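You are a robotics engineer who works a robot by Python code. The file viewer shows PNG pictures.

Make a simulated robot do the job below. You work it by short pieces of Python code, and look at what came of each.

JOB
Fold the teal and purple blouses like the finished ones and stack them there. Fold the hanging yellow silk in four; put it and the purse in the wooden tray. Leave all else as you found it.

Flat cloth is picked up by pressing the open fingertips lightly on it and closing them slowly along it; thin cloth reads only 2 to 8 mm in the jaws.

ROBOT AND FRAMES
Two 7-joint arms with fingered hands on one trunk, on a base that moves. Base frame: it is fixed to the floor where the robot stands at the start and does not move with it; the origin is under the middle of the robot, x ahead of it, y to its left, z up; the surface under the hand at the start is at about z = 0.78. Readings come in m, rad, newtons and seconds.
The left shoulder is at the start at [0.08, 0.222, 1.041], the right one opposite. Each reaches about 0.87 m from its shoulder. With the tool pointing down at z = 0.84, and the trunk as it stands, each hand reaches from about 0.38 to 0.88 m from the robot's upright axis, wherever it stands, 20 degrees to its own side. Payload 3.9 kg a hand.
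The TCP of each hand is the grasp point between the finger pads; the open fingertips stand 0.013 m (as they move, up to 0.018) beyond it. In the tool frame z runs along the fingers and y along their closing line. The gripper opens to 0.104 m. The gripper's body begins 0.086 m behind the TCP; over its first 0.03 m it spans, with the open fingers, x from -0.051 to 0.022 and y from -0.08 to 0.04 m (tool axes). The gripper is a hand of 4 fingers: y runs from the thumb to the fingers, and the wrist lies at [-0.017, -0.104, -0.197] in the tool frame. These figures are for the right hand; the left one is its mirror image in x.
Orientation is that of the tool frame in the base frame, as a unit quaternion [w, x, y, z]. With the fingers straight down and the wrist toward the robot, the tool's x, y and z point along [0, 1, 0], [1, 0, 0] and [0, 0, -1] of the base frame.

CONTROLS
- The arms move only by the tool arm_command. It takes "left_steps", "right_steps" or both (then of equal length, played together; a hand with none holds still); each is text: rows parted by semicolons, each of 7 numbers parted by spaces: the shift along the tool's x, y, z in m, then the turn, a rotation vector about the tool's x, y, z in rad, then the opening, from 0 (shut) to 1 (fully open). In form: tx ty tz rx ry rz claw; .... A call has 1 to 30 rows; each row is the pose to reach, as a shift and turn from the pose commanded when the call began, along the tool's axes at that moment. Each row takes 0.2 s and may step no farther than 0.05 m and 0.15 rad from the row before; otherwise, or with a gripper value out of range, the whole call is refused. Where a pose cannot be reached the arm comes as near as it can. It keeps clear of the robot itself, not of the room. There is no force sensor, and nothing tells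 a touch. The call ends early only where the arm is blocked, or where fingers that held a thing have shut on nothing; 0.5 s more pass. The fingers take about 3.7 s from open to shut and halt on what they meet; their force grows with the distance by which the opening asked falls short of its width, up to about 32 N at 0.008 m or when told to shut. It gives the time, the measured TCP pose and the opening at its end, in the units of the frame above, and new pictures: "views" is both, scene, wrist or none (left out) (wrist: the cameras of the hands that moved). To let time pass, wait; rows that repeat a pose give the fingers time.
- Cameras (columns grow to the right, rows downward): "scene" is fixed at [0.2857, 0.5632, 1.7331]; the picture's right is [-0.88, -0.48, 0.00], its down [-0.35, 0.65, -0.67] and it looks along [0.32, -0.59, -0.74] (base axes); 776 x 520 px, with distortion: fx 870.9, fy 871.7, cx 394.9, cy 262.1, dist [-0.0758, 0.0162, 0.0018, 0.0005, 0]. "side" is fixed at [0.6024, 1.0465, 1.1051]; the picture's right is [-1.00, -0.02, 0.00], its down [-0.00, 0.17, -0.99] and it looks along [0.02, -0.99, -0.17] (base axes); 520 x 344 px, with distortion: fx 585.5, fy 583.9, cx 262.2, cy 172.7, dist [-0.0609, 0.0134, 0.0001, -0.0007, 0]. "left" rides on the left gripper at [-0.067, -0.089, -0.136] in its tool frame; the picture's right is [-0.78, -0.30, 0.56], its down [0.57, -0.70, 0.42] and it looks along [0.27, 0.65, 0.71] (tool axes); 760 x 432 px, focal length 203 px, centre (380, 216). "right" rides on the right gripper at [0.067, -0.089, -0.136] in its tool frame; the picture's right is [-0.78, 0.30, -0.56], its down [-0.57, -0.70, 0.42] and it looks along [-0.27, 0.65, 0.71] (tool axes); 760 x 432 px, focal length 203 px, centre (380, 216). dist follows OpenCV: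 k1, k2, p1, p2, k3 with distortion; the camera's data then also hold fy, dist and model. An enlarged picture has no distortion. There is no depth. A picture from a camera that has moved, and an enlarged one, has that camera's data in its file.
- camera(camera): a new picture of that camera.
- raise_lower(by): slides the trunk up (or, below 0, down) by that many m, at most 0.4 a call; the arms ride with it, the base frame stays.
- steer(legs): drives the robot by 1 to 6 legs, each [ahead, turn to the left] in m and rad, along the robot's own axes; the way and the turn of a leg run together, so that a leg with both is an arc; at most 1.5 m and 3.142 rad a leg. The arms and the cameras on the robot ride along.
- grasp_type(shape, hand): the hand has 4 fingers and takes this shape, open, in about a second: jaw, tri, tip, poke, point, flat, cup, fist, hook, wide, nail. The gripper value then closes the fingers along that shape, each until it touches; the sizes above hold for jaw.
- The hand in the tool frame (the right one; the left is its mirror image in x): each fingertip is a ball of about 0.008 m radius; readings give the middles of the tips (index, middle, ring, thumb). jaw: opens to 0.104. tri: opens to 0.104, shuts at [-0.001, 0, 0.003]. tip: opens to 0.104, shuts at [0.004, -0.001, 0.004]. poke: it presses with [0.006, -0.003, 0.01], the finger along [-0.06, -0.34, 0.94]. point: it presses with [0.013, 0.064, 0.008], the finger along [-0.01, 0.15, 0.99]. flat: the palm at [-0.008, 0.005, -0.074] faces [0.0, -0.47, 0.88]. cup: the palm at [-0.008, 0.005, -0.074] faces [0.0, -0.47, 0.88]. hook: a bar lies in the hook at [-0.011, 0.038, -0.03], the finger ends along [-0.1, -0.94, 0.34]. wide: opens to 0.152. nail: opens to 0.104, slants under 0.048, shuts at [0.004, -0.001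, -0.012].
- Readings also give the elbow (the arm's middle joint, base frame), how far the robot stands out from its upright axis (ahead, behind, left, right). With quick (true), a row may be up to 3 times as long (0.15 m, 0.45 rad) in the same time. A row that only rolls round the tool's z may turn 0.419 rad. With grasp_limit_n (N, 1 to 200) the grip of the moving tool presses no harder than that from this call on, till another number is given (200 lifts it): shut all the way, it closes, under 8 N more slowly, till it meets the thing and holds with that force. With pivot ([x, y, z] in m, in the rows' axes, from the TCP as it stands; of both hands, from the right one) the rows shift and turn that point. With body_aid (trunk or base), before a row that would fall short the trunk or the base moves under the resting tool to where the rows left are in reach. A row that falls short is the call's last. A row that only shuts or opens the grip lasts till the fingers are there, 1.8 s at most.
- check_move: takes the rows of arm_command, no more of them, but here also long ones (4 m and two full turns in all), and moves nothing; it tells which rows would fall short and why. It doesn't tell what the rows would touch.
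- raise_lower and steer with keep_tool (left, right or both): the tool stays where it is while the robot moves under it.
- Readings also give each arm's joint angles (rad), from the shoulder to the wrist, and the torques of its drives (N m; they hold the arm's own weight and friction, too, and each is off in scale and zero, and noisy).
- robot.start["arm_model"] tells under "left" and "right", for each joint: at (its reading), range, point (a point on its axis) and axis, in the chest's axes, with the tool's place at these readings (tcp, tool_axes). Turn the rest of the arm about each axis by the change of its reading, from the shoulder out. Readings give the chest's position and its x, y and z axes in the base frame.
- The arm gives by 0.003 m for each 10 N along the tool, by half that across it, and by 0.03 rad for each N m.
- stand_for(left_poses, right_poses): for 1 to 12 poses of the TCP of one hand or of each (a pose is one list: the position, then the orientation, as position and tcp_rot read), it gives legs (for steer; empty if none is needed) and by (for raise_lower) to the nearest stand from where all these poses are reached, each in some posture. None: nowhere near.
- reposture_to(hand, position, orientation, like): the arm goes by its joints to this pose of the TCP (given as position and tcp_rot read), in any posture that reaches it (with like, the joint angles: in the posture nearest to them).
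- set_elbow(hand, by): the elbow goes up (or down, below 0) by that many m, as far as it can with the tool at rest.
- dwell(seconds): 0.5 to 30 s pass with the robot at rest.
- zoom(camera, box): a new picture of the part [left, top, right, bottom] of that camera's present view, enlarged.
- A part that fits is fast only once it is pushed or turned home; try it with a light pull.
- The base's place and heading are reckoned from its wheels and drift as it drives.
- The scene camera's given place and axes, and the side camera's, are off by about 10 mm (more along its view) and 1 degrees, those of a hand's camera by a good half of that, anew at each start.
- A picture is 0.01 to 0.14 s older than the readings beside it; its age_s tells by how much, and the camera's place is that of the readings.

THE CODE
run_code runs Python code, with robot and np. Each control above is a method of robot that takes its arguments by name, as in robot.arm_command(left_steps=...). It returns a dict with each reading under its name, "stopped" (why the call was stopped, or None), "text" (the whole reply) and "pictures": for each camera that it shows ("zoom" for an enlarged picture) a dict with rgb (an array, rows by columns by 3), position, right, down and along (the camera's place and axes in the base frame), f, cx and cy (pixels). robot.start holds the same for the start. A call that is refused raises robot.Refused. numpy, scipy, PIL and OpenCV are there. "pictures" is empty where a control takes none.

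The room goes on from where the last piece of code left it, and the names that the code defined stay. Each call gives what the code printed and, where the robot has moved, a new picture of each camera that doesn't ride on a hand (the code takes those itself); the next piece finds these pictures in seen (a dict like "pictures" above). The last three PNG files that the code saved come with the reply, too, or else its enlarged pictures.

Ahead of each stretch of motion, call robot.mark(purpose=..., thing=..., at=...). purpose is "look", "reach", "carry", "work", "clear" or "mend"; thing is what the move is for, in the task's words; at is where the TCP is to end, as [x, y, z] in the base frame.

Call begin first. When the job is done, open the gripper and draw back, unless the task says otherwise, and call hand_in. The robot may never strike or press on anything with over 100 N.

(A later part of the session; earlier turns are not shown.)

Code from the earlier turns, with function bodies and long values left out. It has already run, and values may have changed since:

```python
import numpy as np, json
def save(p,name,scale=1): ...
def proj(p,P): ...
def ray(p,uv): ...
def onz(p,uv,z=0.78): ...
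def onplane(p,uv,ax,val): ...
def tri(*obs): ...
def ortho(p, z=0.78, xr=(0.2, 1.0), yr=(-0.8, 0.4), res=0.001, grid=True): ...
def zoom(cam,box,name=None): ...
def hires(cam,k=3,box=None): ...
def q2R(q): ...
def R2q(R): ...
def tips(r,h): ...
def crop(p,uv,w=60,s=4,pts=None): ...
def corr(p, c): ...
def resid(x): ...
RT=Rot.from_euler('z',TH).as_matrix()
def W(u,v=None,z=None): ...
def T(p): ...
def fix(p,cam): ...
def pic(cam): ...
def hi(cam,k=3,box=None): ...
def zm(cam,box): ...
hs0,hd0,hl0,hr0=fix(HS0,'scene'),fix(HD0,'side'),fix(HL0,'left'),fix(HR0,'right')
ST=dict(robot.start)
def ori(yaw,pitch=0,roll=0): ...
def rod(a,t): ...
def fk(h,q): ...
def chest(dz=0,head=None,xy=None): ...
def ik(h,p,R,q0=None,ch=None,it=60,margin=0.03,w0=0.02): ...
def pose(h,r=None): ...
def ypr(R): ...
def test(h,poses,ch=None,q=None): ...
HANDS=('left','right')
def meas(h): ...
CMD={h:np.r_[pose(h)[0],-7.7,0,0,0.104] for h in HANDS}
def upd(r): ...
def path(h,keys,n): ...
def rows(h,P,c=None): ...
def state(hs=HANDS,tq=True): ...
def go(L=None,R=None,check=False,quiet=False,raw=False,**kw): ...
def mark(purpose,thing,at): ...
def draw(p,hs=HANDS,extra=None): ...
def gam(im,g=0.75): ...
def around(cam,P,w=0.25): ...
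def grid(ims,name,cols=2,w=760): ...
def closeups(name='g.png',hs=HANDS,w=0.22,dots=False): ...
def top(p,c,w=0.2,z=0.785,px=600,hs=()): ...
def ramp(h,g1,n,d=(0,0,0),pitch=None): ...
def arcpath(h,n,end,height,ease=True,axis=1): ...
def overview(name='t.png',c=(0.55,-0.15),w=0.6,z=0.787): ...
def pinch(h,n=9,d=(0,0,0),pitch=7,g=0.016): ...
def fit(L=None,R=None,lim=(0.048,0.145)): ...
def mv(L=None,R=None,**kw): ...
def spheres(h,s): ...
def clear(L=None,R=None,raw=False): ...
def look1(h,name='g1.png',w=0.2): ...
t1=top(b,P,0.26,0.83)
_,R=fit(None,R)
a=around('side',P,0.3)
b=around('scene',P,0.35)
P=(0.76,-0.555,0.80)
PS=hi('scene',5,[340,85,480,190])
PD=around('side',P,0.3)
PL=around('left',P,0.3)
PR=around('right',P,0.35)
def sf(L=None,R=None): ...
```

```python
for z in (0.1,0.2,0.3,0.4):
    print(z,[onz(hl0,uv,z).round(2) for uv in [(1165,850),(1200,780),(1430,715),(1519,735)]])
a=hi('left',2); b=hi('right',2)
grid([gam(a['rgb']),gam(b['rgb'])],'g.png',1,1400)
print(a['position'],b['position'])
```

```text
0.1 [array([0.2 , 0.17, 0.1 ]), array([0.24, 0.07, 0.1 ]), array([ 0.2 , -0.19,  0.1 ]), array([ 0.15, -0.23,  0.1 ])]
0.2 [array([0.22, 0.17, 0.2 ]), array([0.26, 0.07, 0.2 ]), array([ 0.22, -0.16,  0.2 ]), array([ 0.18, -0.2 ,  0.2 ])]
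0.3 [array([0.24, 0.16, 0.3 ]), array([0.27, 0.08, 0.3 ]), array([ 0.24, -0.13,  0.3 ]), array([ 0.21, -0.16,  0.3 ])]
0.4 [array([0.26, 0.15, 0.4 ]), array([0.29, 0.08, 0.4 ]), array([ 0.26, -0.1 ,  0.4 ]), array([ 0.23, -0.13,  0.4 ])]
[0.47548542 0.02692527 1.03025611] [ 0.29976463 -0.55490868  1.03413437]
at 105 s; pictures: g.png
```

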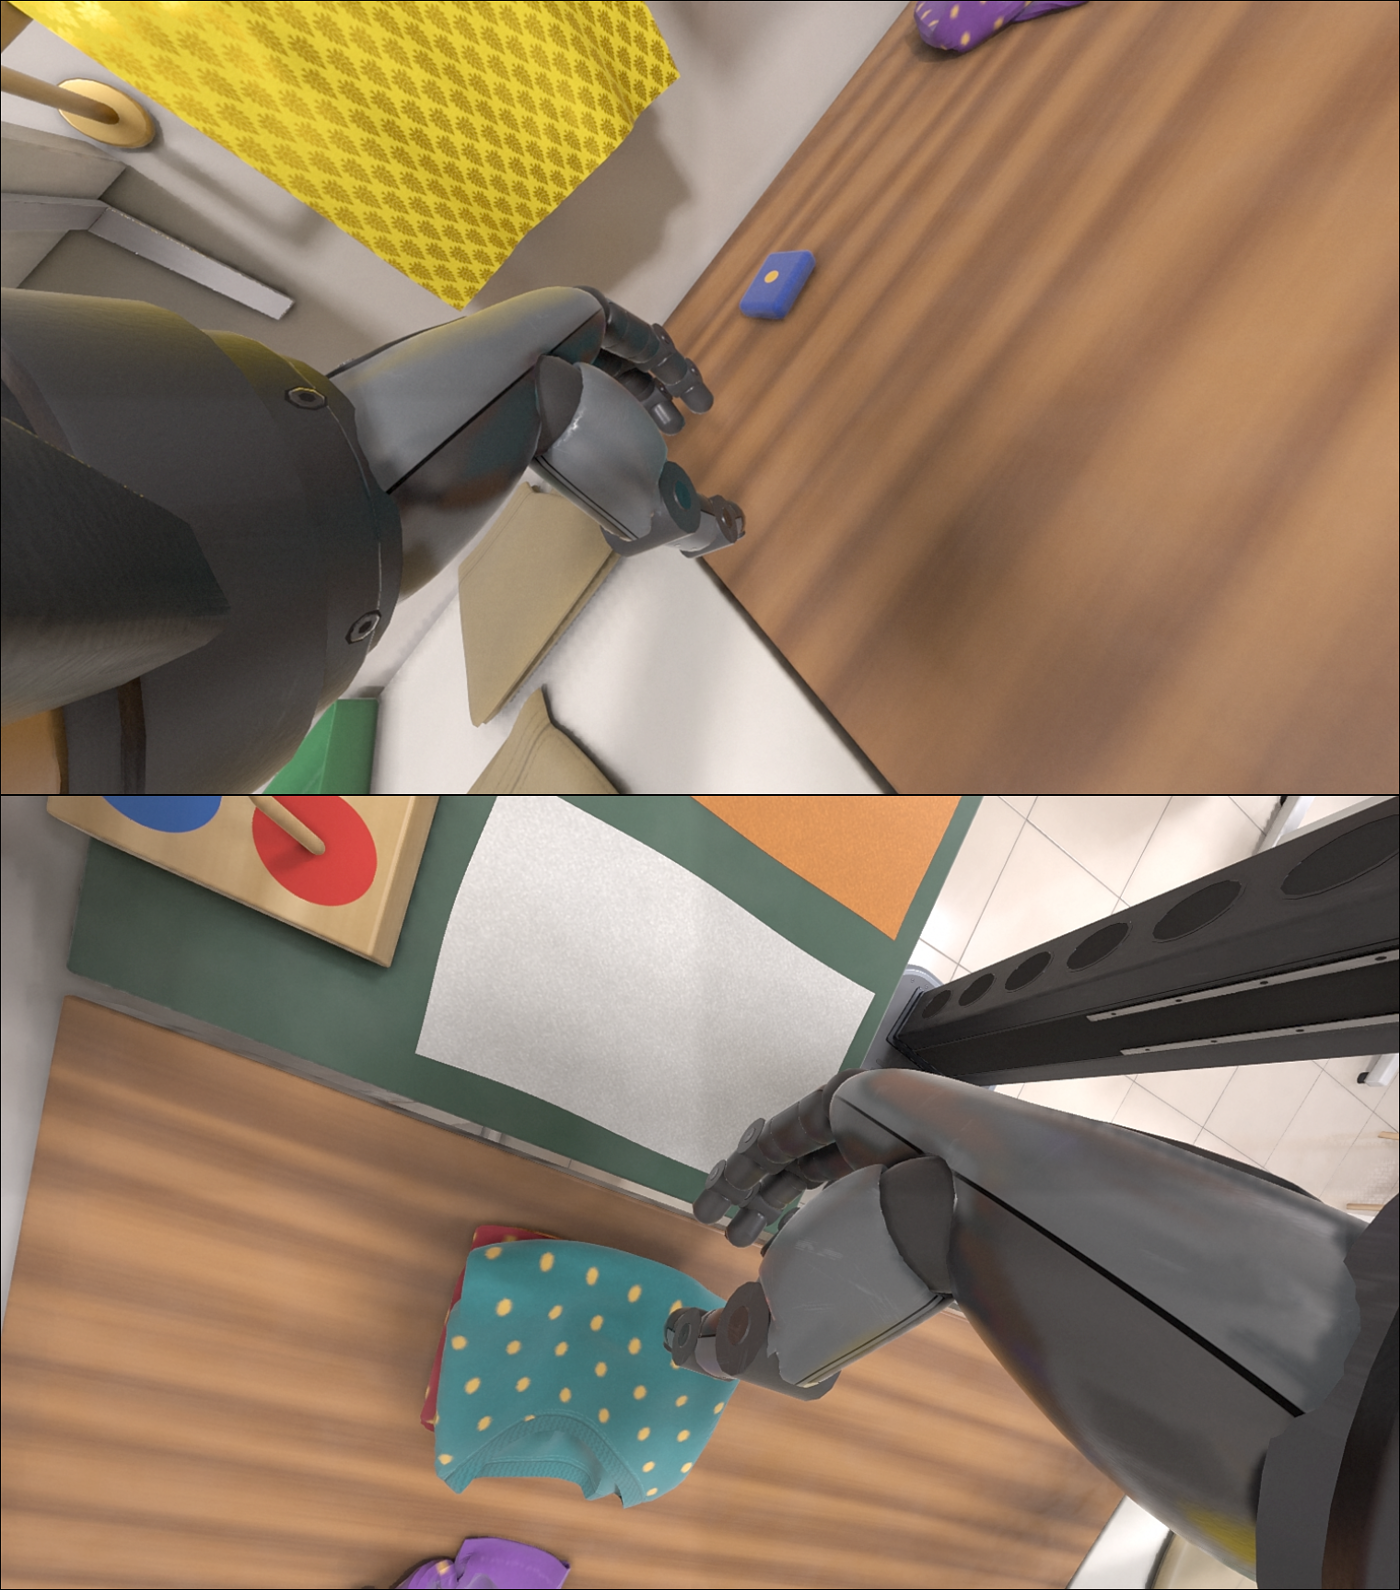

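```python
mark('reach','purple blouse',(0.70,-0.63,0.885))
R=[(1.0,.385,-.51,.925,138,-38,0,0.04),(3.0,.49,-.56,.935,60,-20),(5.2,.615,-.615,.885,-10,10)]
_,R=fit(None,R); go(None,R,check=True); go(None,R)
def rebase(hs=HANDS):
    """after a base or trunk move: carry the commanded poses along"""
    for h in hs:
        m=meas(h); d=m-PRE[h]; d[3]=(d[3]+180)%360-180; d[4:]=0; CMD[h]=CMD[h]+d
def drive(legs,**kw):
    global PRE
    PRE={h:meas(h) for h in HANDS}; r=robot.steer(legs=legs,**kw); upd(r)
    rebase([h for h in HANDS if kw.get('keep_tool') not in (h,'both')]); print(r['stopped'],ST['robot x, y, heading'],ST['chest position']); state(); return r
def lift(by,**kw):
    global PRE
    PRE={h:meas(h) for h in HANDS}; r=robot.raise_lower(by=by,**kw); upd(r)
    rebase([h for h in HANDS if kw.get('keep_tool') not in (h,'both')]); print(r['stopped'],ST['chest position']); state(); return r
drive([[0.085,0.0]])
P=(0.75,-0.60,0.80)
a=around('right',P,0.22); save(gam(a['rgb']),'a.png',2)
```

```text
right 29 rows, max step [0.016 0.144]
every row is in reach
right fingertips at the last pose, as now bent (base frame): [[0.721, -0.519, 0.884], [0.72, -0.539, 0.884], [0.719, -0.56, 0.887], [0.664, -0.526, 0.875]]
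r pos [ 0.6159 -0.6145  0.8828] ypr [-9.9  9.7  0.3] gap 0.0405 err [ 0.9  0.5 -2.2] [ 0.1 -0.3  0.3] tipz [0.8843 0.8838 0.8863 0.8749]
   q [ 0.57  1.16 -0.46  1.27  1.15 -0.77  0.14] tq [15.42, 15.62, 6.43, 2.22, -1.06, 0.95, 0.04] elb [ 0.15 -0.49  1.06]
None [0.0859, 0.0034, 0.006] [0.0869, 0.0002, 1.1383]
l pos [0.6858 0.0289 0.9017] ypr [-25.1   5.5   0.1] gap 0.0488 err [-0.5 -0.6  1. ] [-0.3  0.5  0.1] tipz [0.9006 0.9005 0.9039 0.8959]
   q [ 0.59  0.87 -0.69  2.09  0.59 -1.25  0.75] tq [16.06, 5.18, 4.33, 3.12, -1.61, 0.89, -0.1] elb [0.38 0.37 0.99]
r pos [ 0.7028 -0.6258  0.8837] ypr [-9.7  9.7  0.3] gap 0.0405 err [ 0.9  0.5 -2.2] [ 0.1 -0.3  0.3] tipz [0.8852 0.8847 0.8872 0.8758]
   q [ 0.57  1.16 -0.46  1.27  1.16 -0.77  0.13] tq [14.81, 16.34, 6.24, 2.37, -1.14, 0.99, 0.09] elb [ 0.23 -0.5   1.06]
at 113 s; pictures: scene, side, a.png
```

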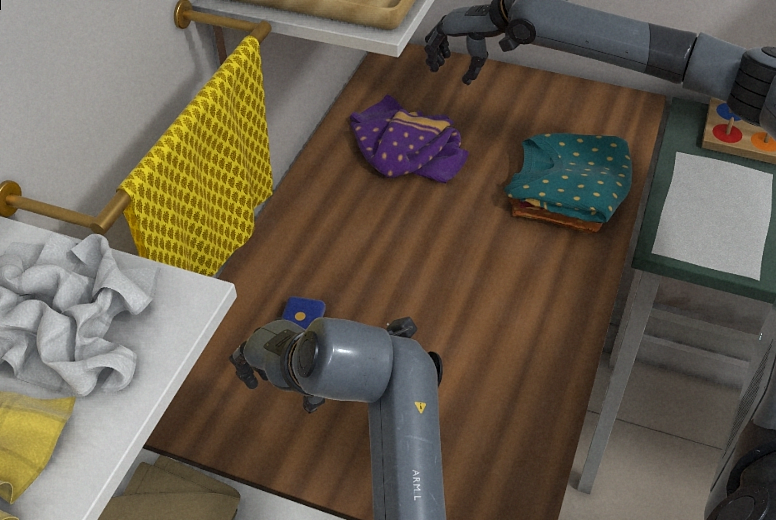

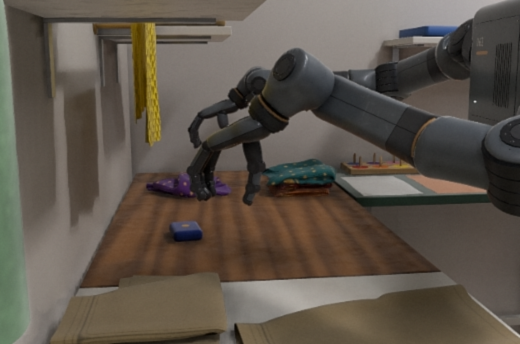

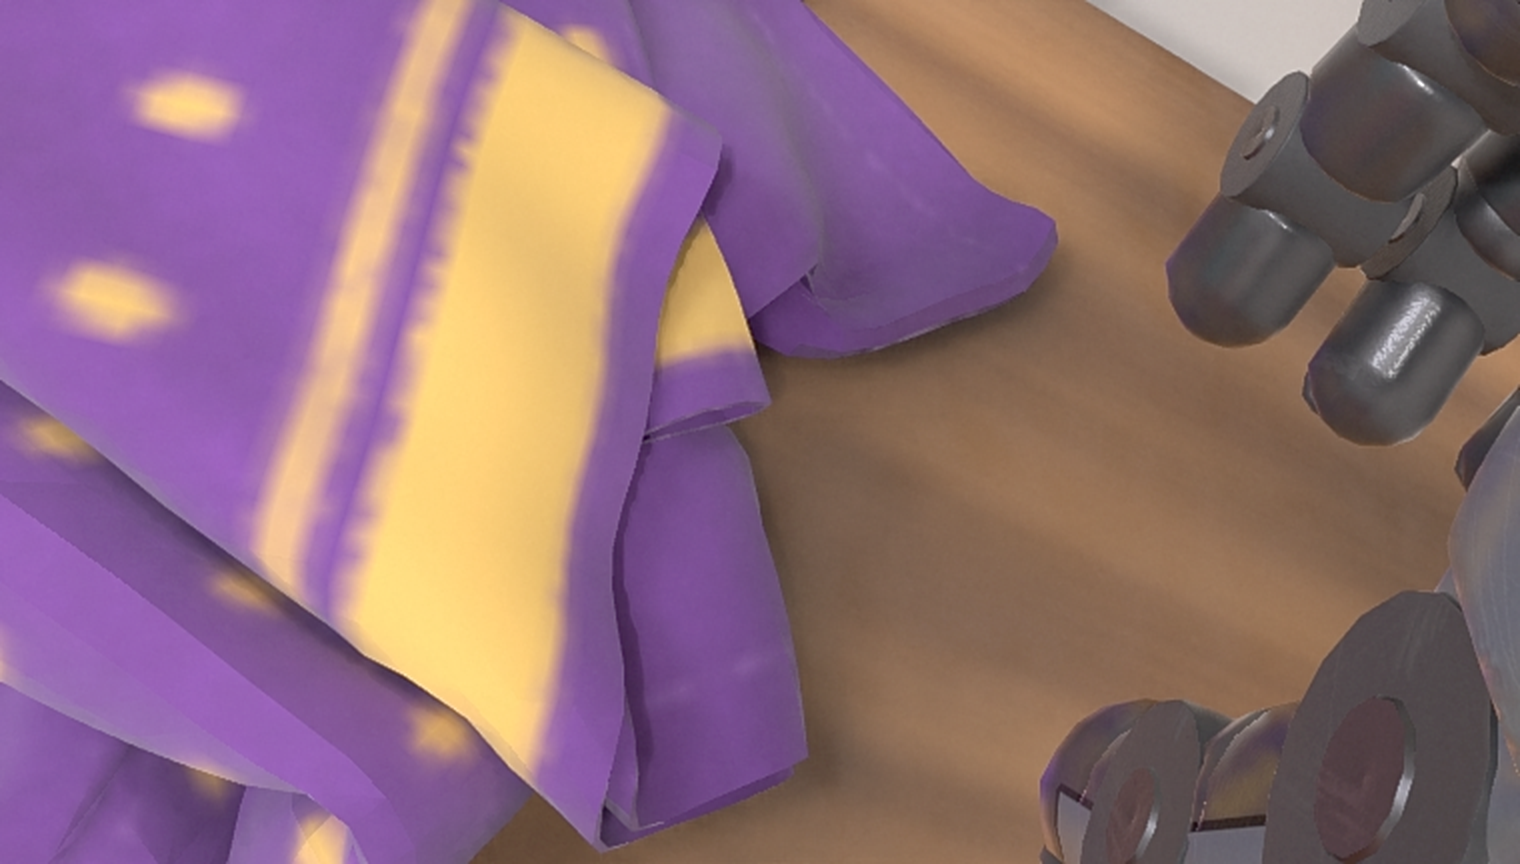

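```python
A1=a
PS2=zm('scene',[385,105,465,150]); save(gam(PS2['rgb']),'b.png',2)
A2=around('right',(0.745,-0.60,0.80),0.1); save(gam(A2['rgb'],0.6),'c.png',2)
for n,ua,us in [('yellow tip',(768,403),(812,257)),('panel far corner',(720,140),(635,238)),('panel near corner',(603,848),(1138,378)),('plain tip',(807,757),(1072,300)),('sleeve tip',(1055,230),(472,88)),('band end',(752,346),(758,264))]:
    print(n,*tri((A1,np.array(ua)/2),(PS,np.array(us)/2)))
```

```text
yellow tip [ 0.7427 -0.5948  0.8164] [0.0008 0.0008]
panel far corner [ 0.767  -0.5733  0.8309] [0.0017 0.0017]
panel near corner [ 0.6852 -0.5953  0.8053] [0.0013 0.0013]
plain tip [ 0.7045 -0.6177  0.8008] [0.0019 0.0019]
sleeve tip [ 0.8222 -0.6435  0.7956] [0.0008 0.0008]
band end [ 0.7507 -0.5904  0.8159] [0.0007 0.0007]
at 113 s; pictures: b.png, c.png
```

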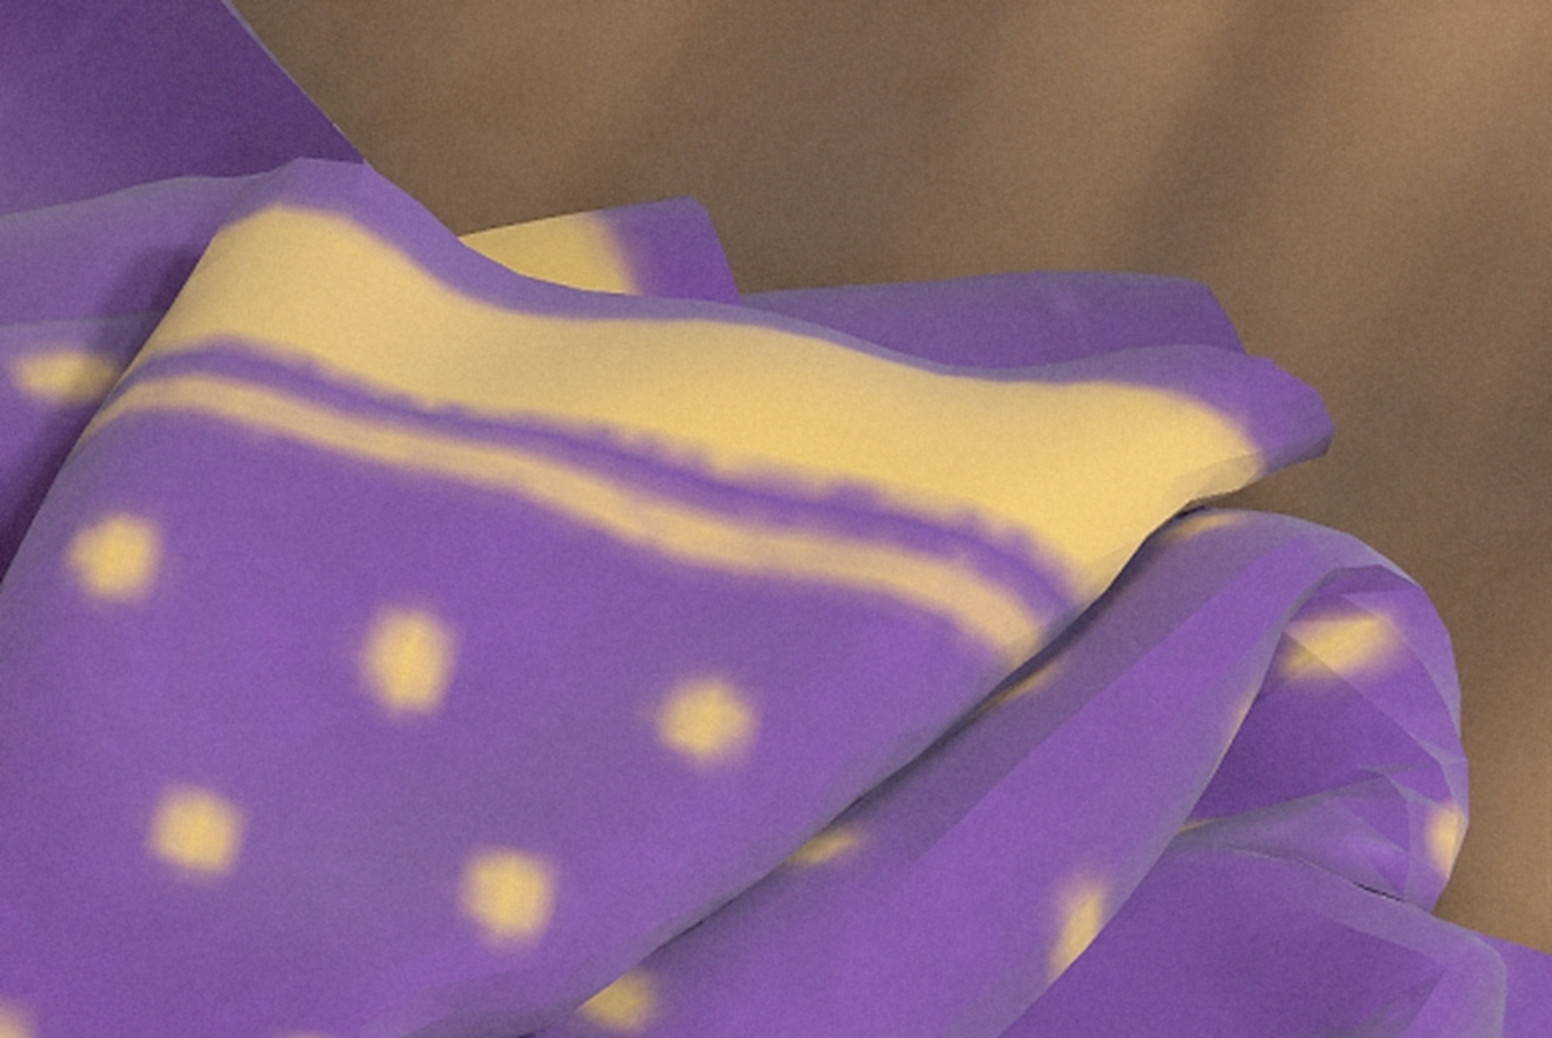

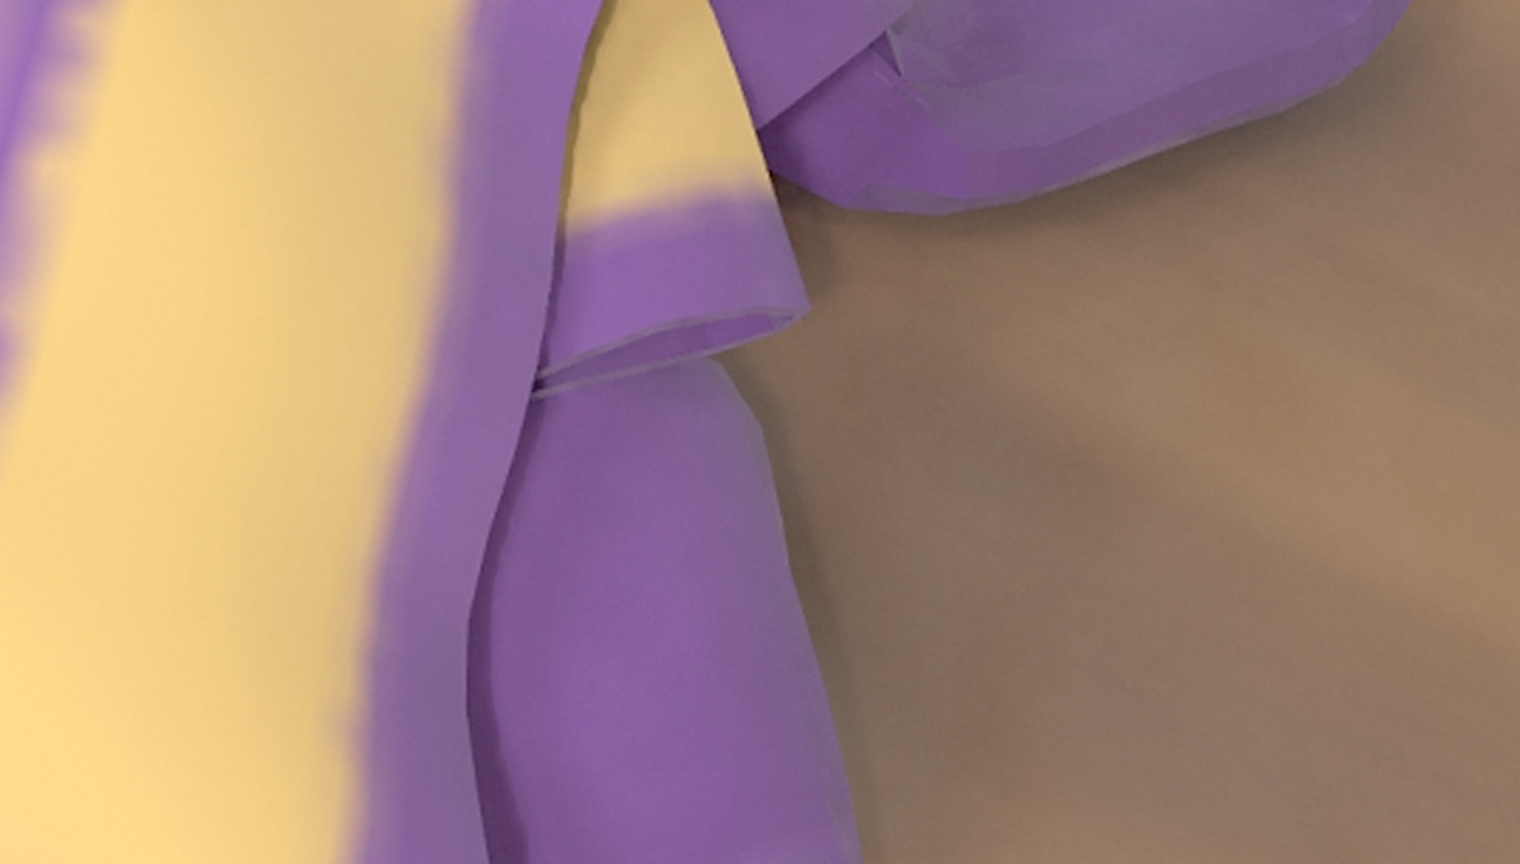

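```python
R=[(1.0,.735,-.635,.86,2,25,0,0.028),(2.0,.752,-.622,.820,10,35,0,0.024)]
_,R=fit(None,R); go(None,R,check=True)
test('right',[((.755,-.583,.818),(10,35))])
```

```text
right 10 rows, max step [0.012 0.087]
every row is in reach
right fingertips at the last pose, as now bent (base frame): [[0.851, -0.498, 0.83], [0.857, -0.517, 0.83], [0.862, -0.538, 0.832], [0.809, -0.521, 0.798]]
r (0.755, -0.583, 0.818) (10, 35) e 0.000 [ 0.56  0.85 -0.16  0.9   1.88 -0.61 -1.14] elb [ 0.27 -0.46  1.  ] wr [ 0.56 -0.63  0.92]
at 113 s; pictures: scene, side
```

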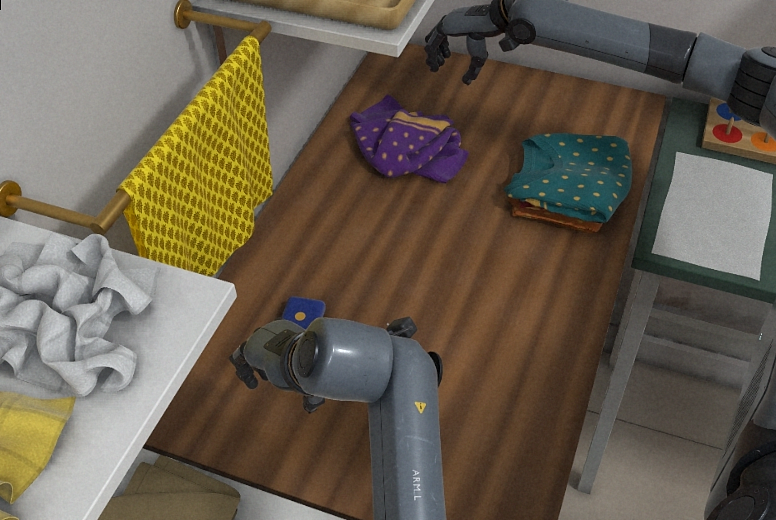

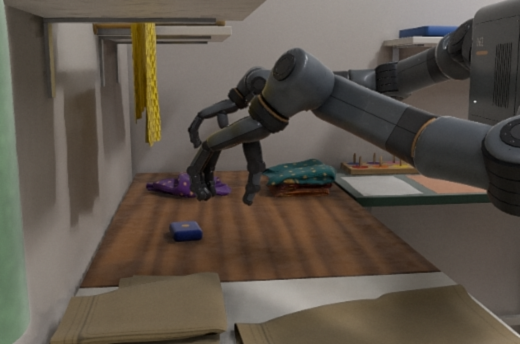

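```python
mark('reach','purple blouse',(0.755,-0.585,0.818))
go(None,R); print(ST['right_fingertips'])
P=(0.75,-0.595,0.815)
B1=around('right',P,0.12); B2=around('scene',P,0.14); B3=around('side',P,0.2)
save(gam(draw(B1,['right'],[(0.7427,-0.5948,0.8164),(0.767,-0.5733,0.8309),(0.7045,-0.6177,0.8008)])),'a.png',2)
grid([gam(draw(B2,['right'])),gam(draw(B3,['right']))],'b.png')
```

```text
r pos [ 0.7531 -0.6209  0.8169] ypr [ 9.9 35.   0.5] gap 0.0228 err [ 1.1  1.1 -3.1] [-0.1  0.   0.5] tipz [0.825  0.8244 0.8272 0.8022]
   q [ 0.78  0.8  -0.01  0.48  1.86 -0.81 -1.39] tq [17.05, 15.47, 1.82, 5.24, 0.71, 0.35, 0.13] elb [ 0.31 -0.45  1.03]
[[0.0094, 0.0197, 0.004], [-0.0111, 0.0195, 0.0044], [-0.0307, 0.0199, 0.001], [-0.0001, -0.0214, 0.003]]
at 115 s; pictures: scene, side, a.png, b.png
```

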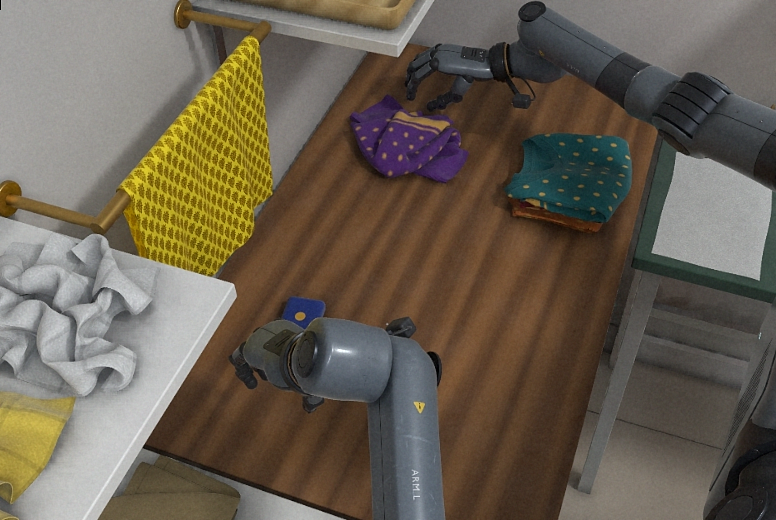

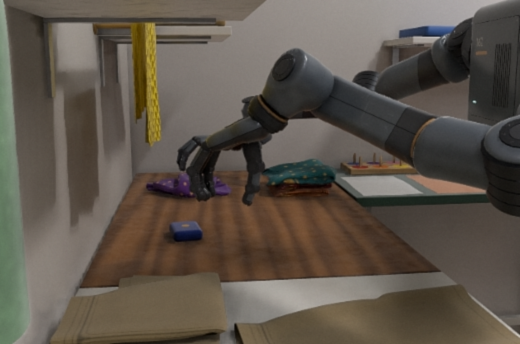

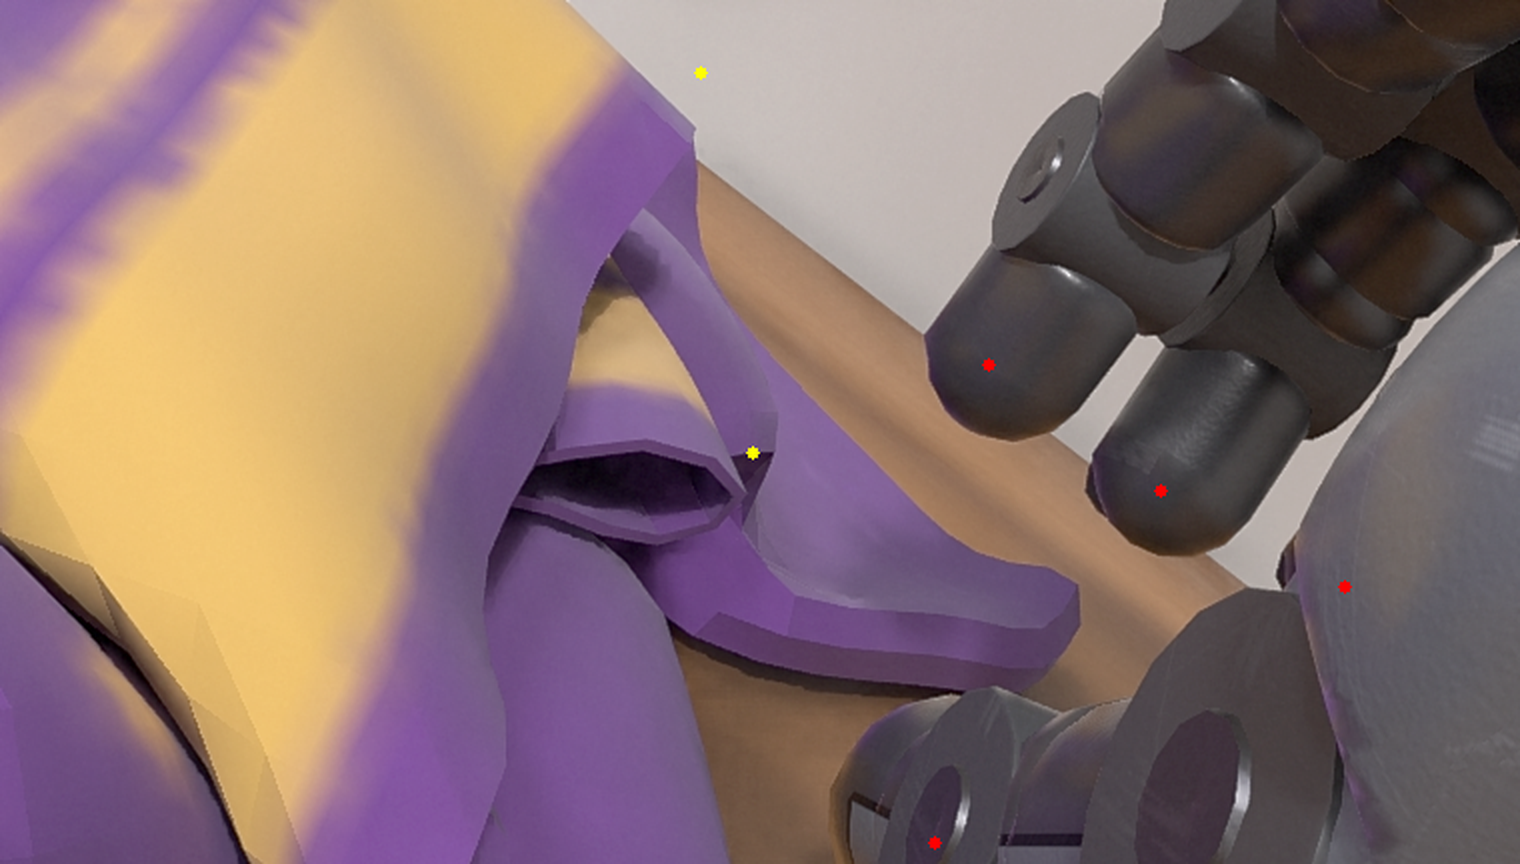

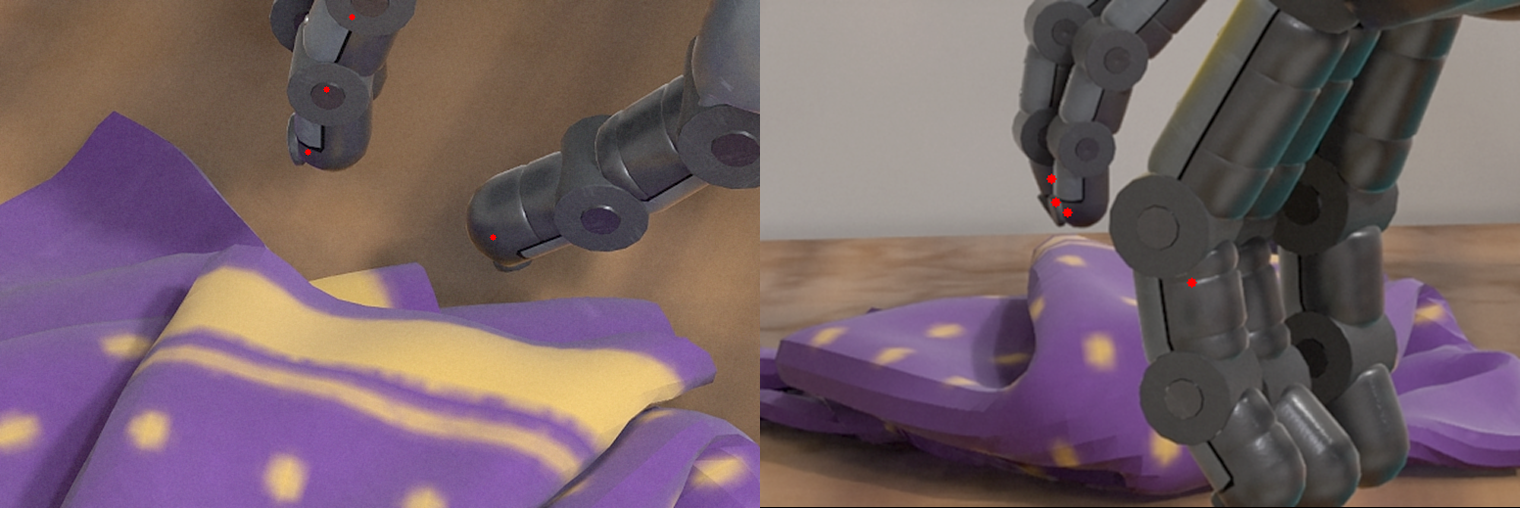

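```python
for n,ua,ub,us in [('tip',(768,403),(745,497),(418,264)),('panel far corner',(720,140),(695,132),(240,246)),('band end',(752,346),(700,405),(372,270)),('sleeve tip',(1055,230),(1078,590),(115,112))]:
    print(n,*tri((A1,np.array(ua)/2),(B1,np.array(ub)/2)),'| scene',*tri((B2,np.array(us)*776/760),(B1,np.array(ub)/2)))
print(T(tips(ST,'right')).round(4))
t1=top(A1,(0.75,-0.595),0.12,0.814,700,['right']); t2=top(B2,(0.75,-0.595),0.12,0.814,700,['right'])
grid([t1,t2],'b.png',2,700)
```

```text
tip [ 0.7476 -0.5967  0.811 ] [0.0002 0.0002] | scene [ 0.7434 -0.5967  0.8134] [0.0005 0.0005]
panel far corner [ 0.7762 -0.5754  0.8236] [0.0001 0.0001] | scene [ 0.7714 -0.576   0.8256] [0.0005 0.0005]
band end [ 0.7539 -0.5907  0.8125] [0.0008 0.0008] | scene [ 0.7503 -0.5902  0.8146] [0.0008 0.0008]
sleeve tip [ 0.8238 -0.6436  0.7931] [0.0005 0.0005] | scene [ 0.8228 -0.6436  0.7945] [0.0014 0.0014]
[[ 0.7697 -0.6086  0.825 ]
 [ 0.7732 -0.6287  0.8244]
 [ 0.775  -0.6484  0.8272]
 [ 0.7375 -0.6236  0.8022]]
at 115 s; pictures: b.png
```

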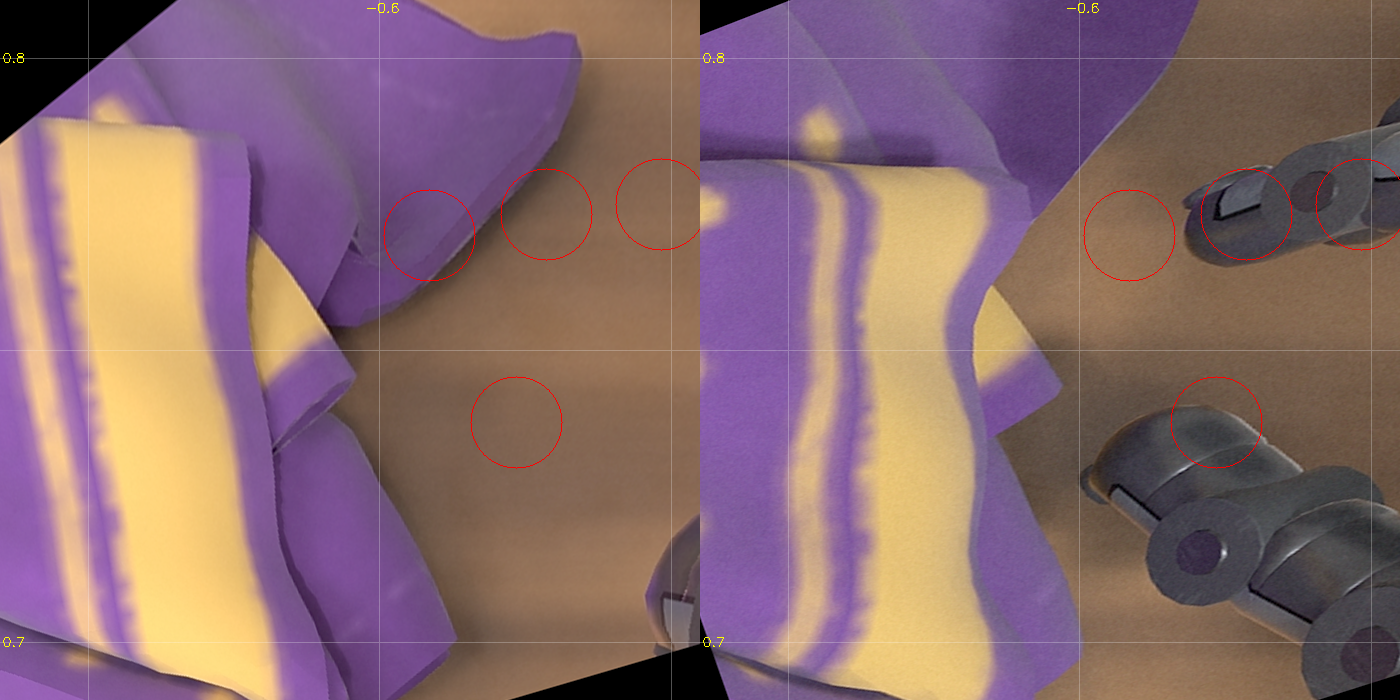

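```python
go(None,[(1.2,.758,-.586,.818,10,35,0,0.024)])
P=(0.755,-0.59,0.812)
B1=around('right',P,0.1); B2=around('scene',P,0.14)
grid([gam(B1['rgb']),gam(B2['rgb'])],'b.png')
```

```text
r pos [ 0.7599 -0.5846  0.8147] ypr [ 9.7 34.9  0.5] gap 0.0228 err [ 1.9  1.4 -3.3] [-0.3 -0.1  0.5] tipz [0.8228 0.8221 0.825  0.8   ]
   q [ 0.59  0.83 -0.14  0.84  1.87 -0.64 -1.16] tq [16.7, 14.48, 3.96, 4.35, 0.43, 0.46, 0.03] elb [ 0.28 -0.46  1.  ]
at 117 s; pictures: scene, side, b.png
```

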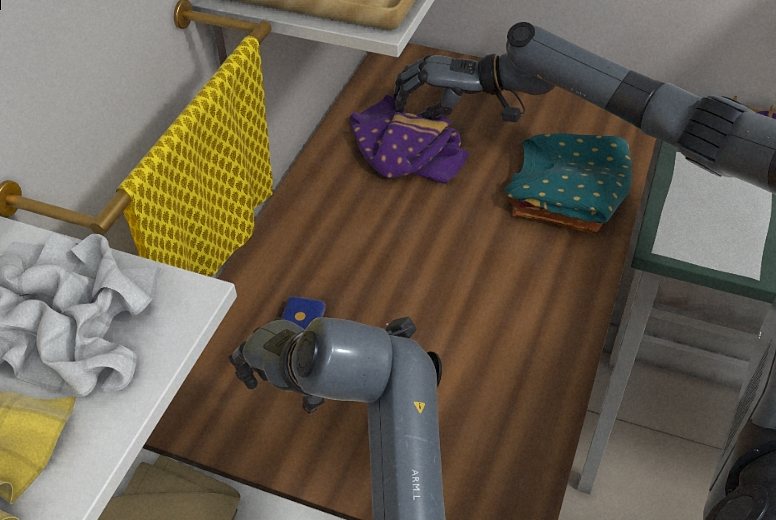

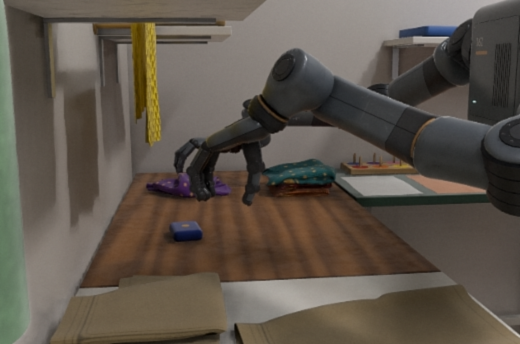

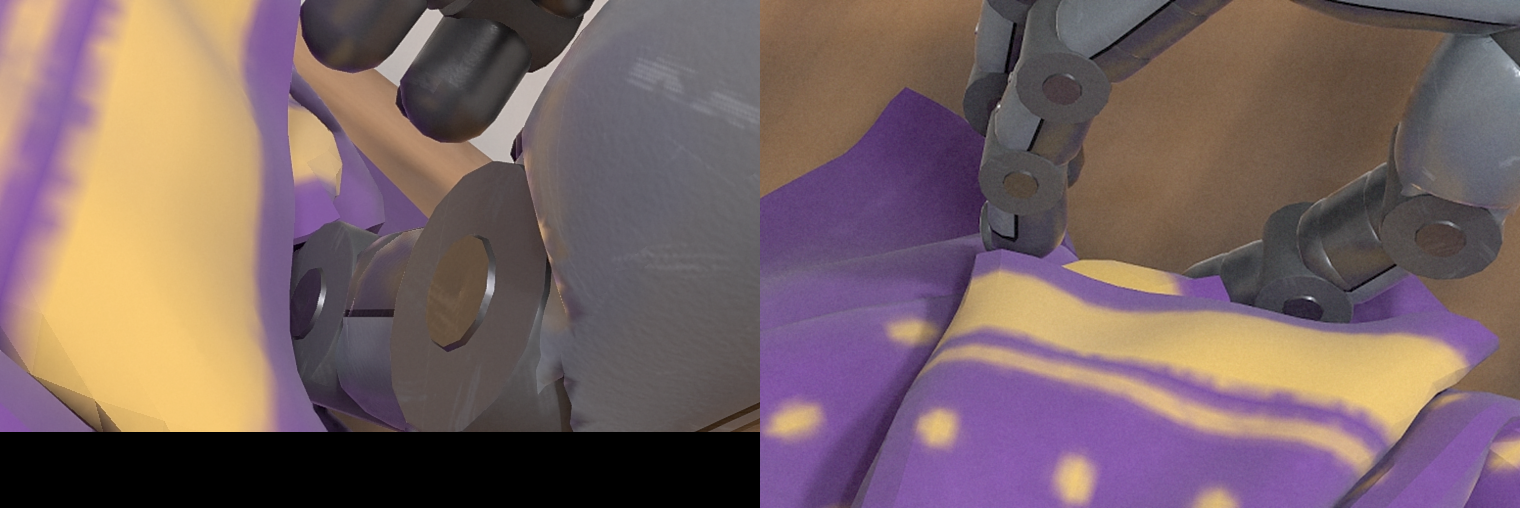

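```python
save(gam(draw(B1,['right']),0.6),'a.png',2); save(gam(draw(B2,['right']),0.6),'c.png',2)
print(T(tips(ST,'right')).round(4))
k=776/760
print('band end',*tri((B1,(336,190)),(B2,(410*k,272*k))))
print('seam far',*tri((B1,(300,108)),(B2,(325*k,262*k))))
```

```text
[[ 0.7765 -0.5723  0.8228]
 [ 0.7801 -0.5925  0.8221]
 [ 0.7818 -0.6121  0.825 ]
 [ 0.7443 -0.5872  0.8   ]]
band end [ 0.7469 -0.5811  0.8159] [0.0012 0.0012]
seam far [ 0.7611 -0.5744  0.8175] [0.0027 0.0027]
at 117 s; pictures: a.png, c.png
```

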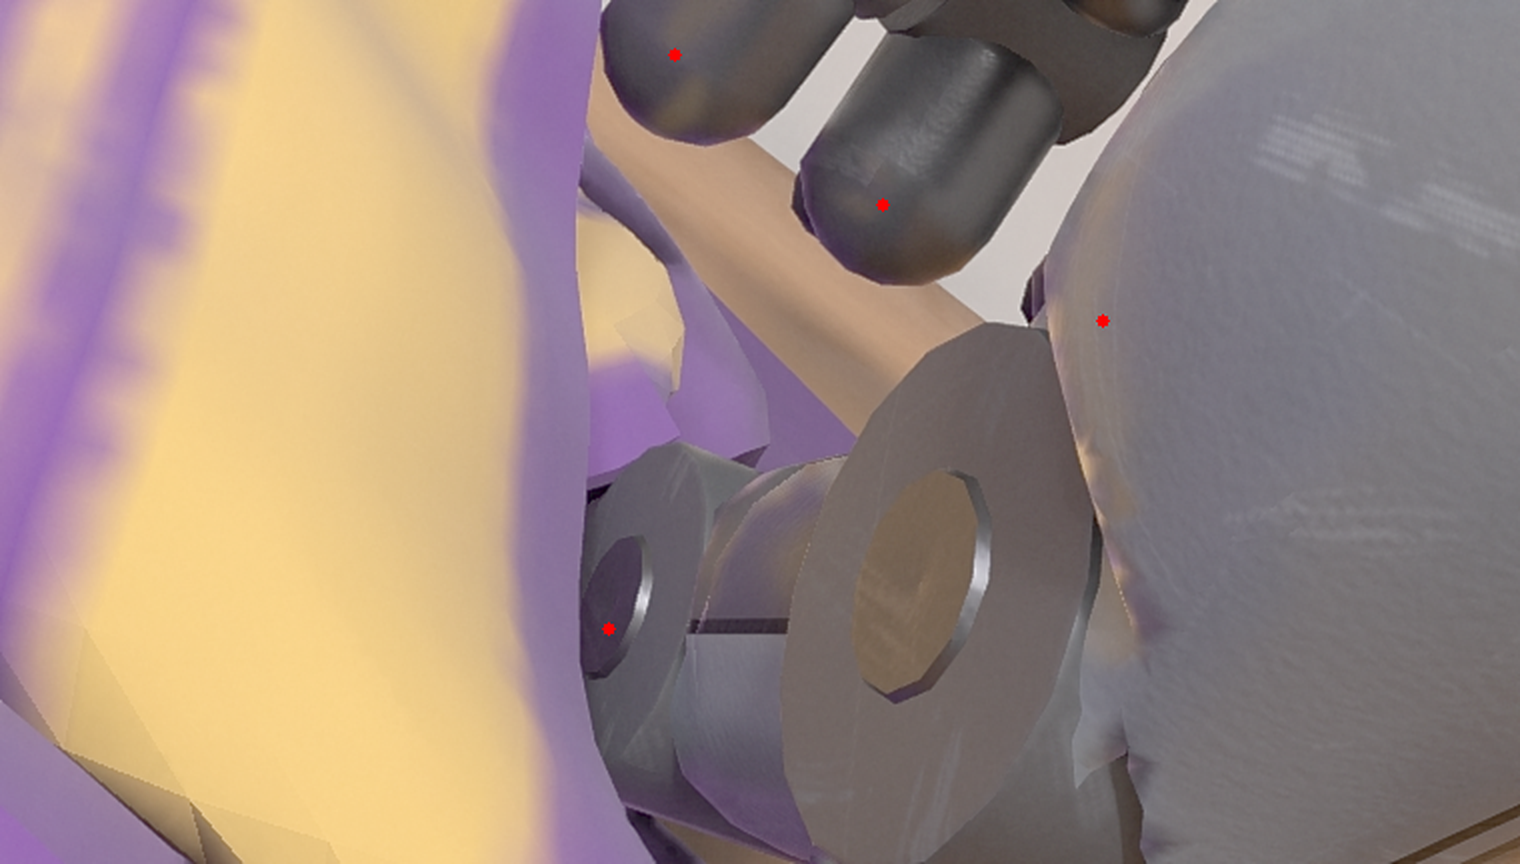

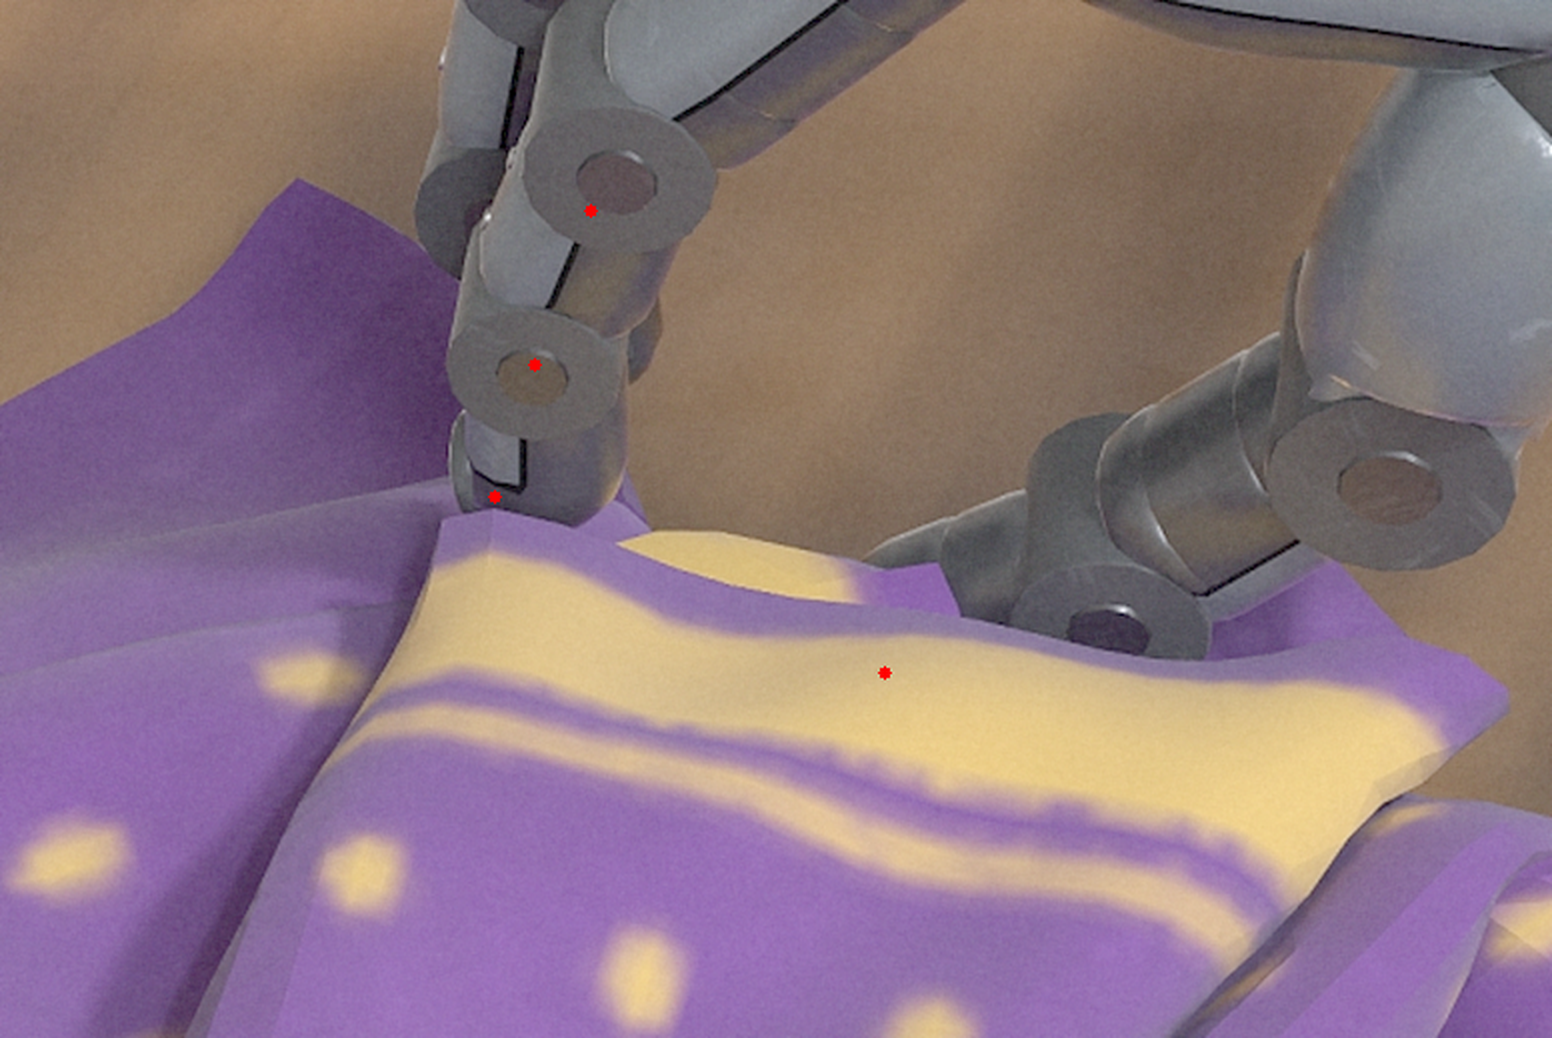

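```python
go(None,[(0.8,.755,-.572,.8215,15,35,-4,0.024)])
P=(0.755,-0.58,0.812)
B1=around('right',P,0.1); B2=around('scene',P,0.14)
save(gam(draw(B1,['right']),0.6),'a.png',1.5); save(gam(draw(B2,['right']),0.6),'c.png',1.5); print(T(tips(ST,'right')).round(4))
```

```text
r pos [ 0.7563 -0.5712  0.8188] ypr [15.  35.  -3.7] gap 0.0228 err [ 1.3  0.8 -2.7] [0.  0.  0.3] tipz [0.8262 0.8271 0.8313 0.8041]
   q [ 0.57  0.83 -0.12  0.89  1.88 -0.69 -1.25] tq [16.22, 15.47, 3.78, 4.6, 0.41, 0.55, 0.15] elb [ 0.27 -0.46  1.  ]
[[ 0.7715 -0.5568  0.8262]
 [ 0.7769 -0.5766  0.8271]
 [ 0.7804 -0.5957  0.8313]
 [ 0.7413 -0.5763  0.8041]]
at 118 s; pictures: scene, side, a.png, c.png
```

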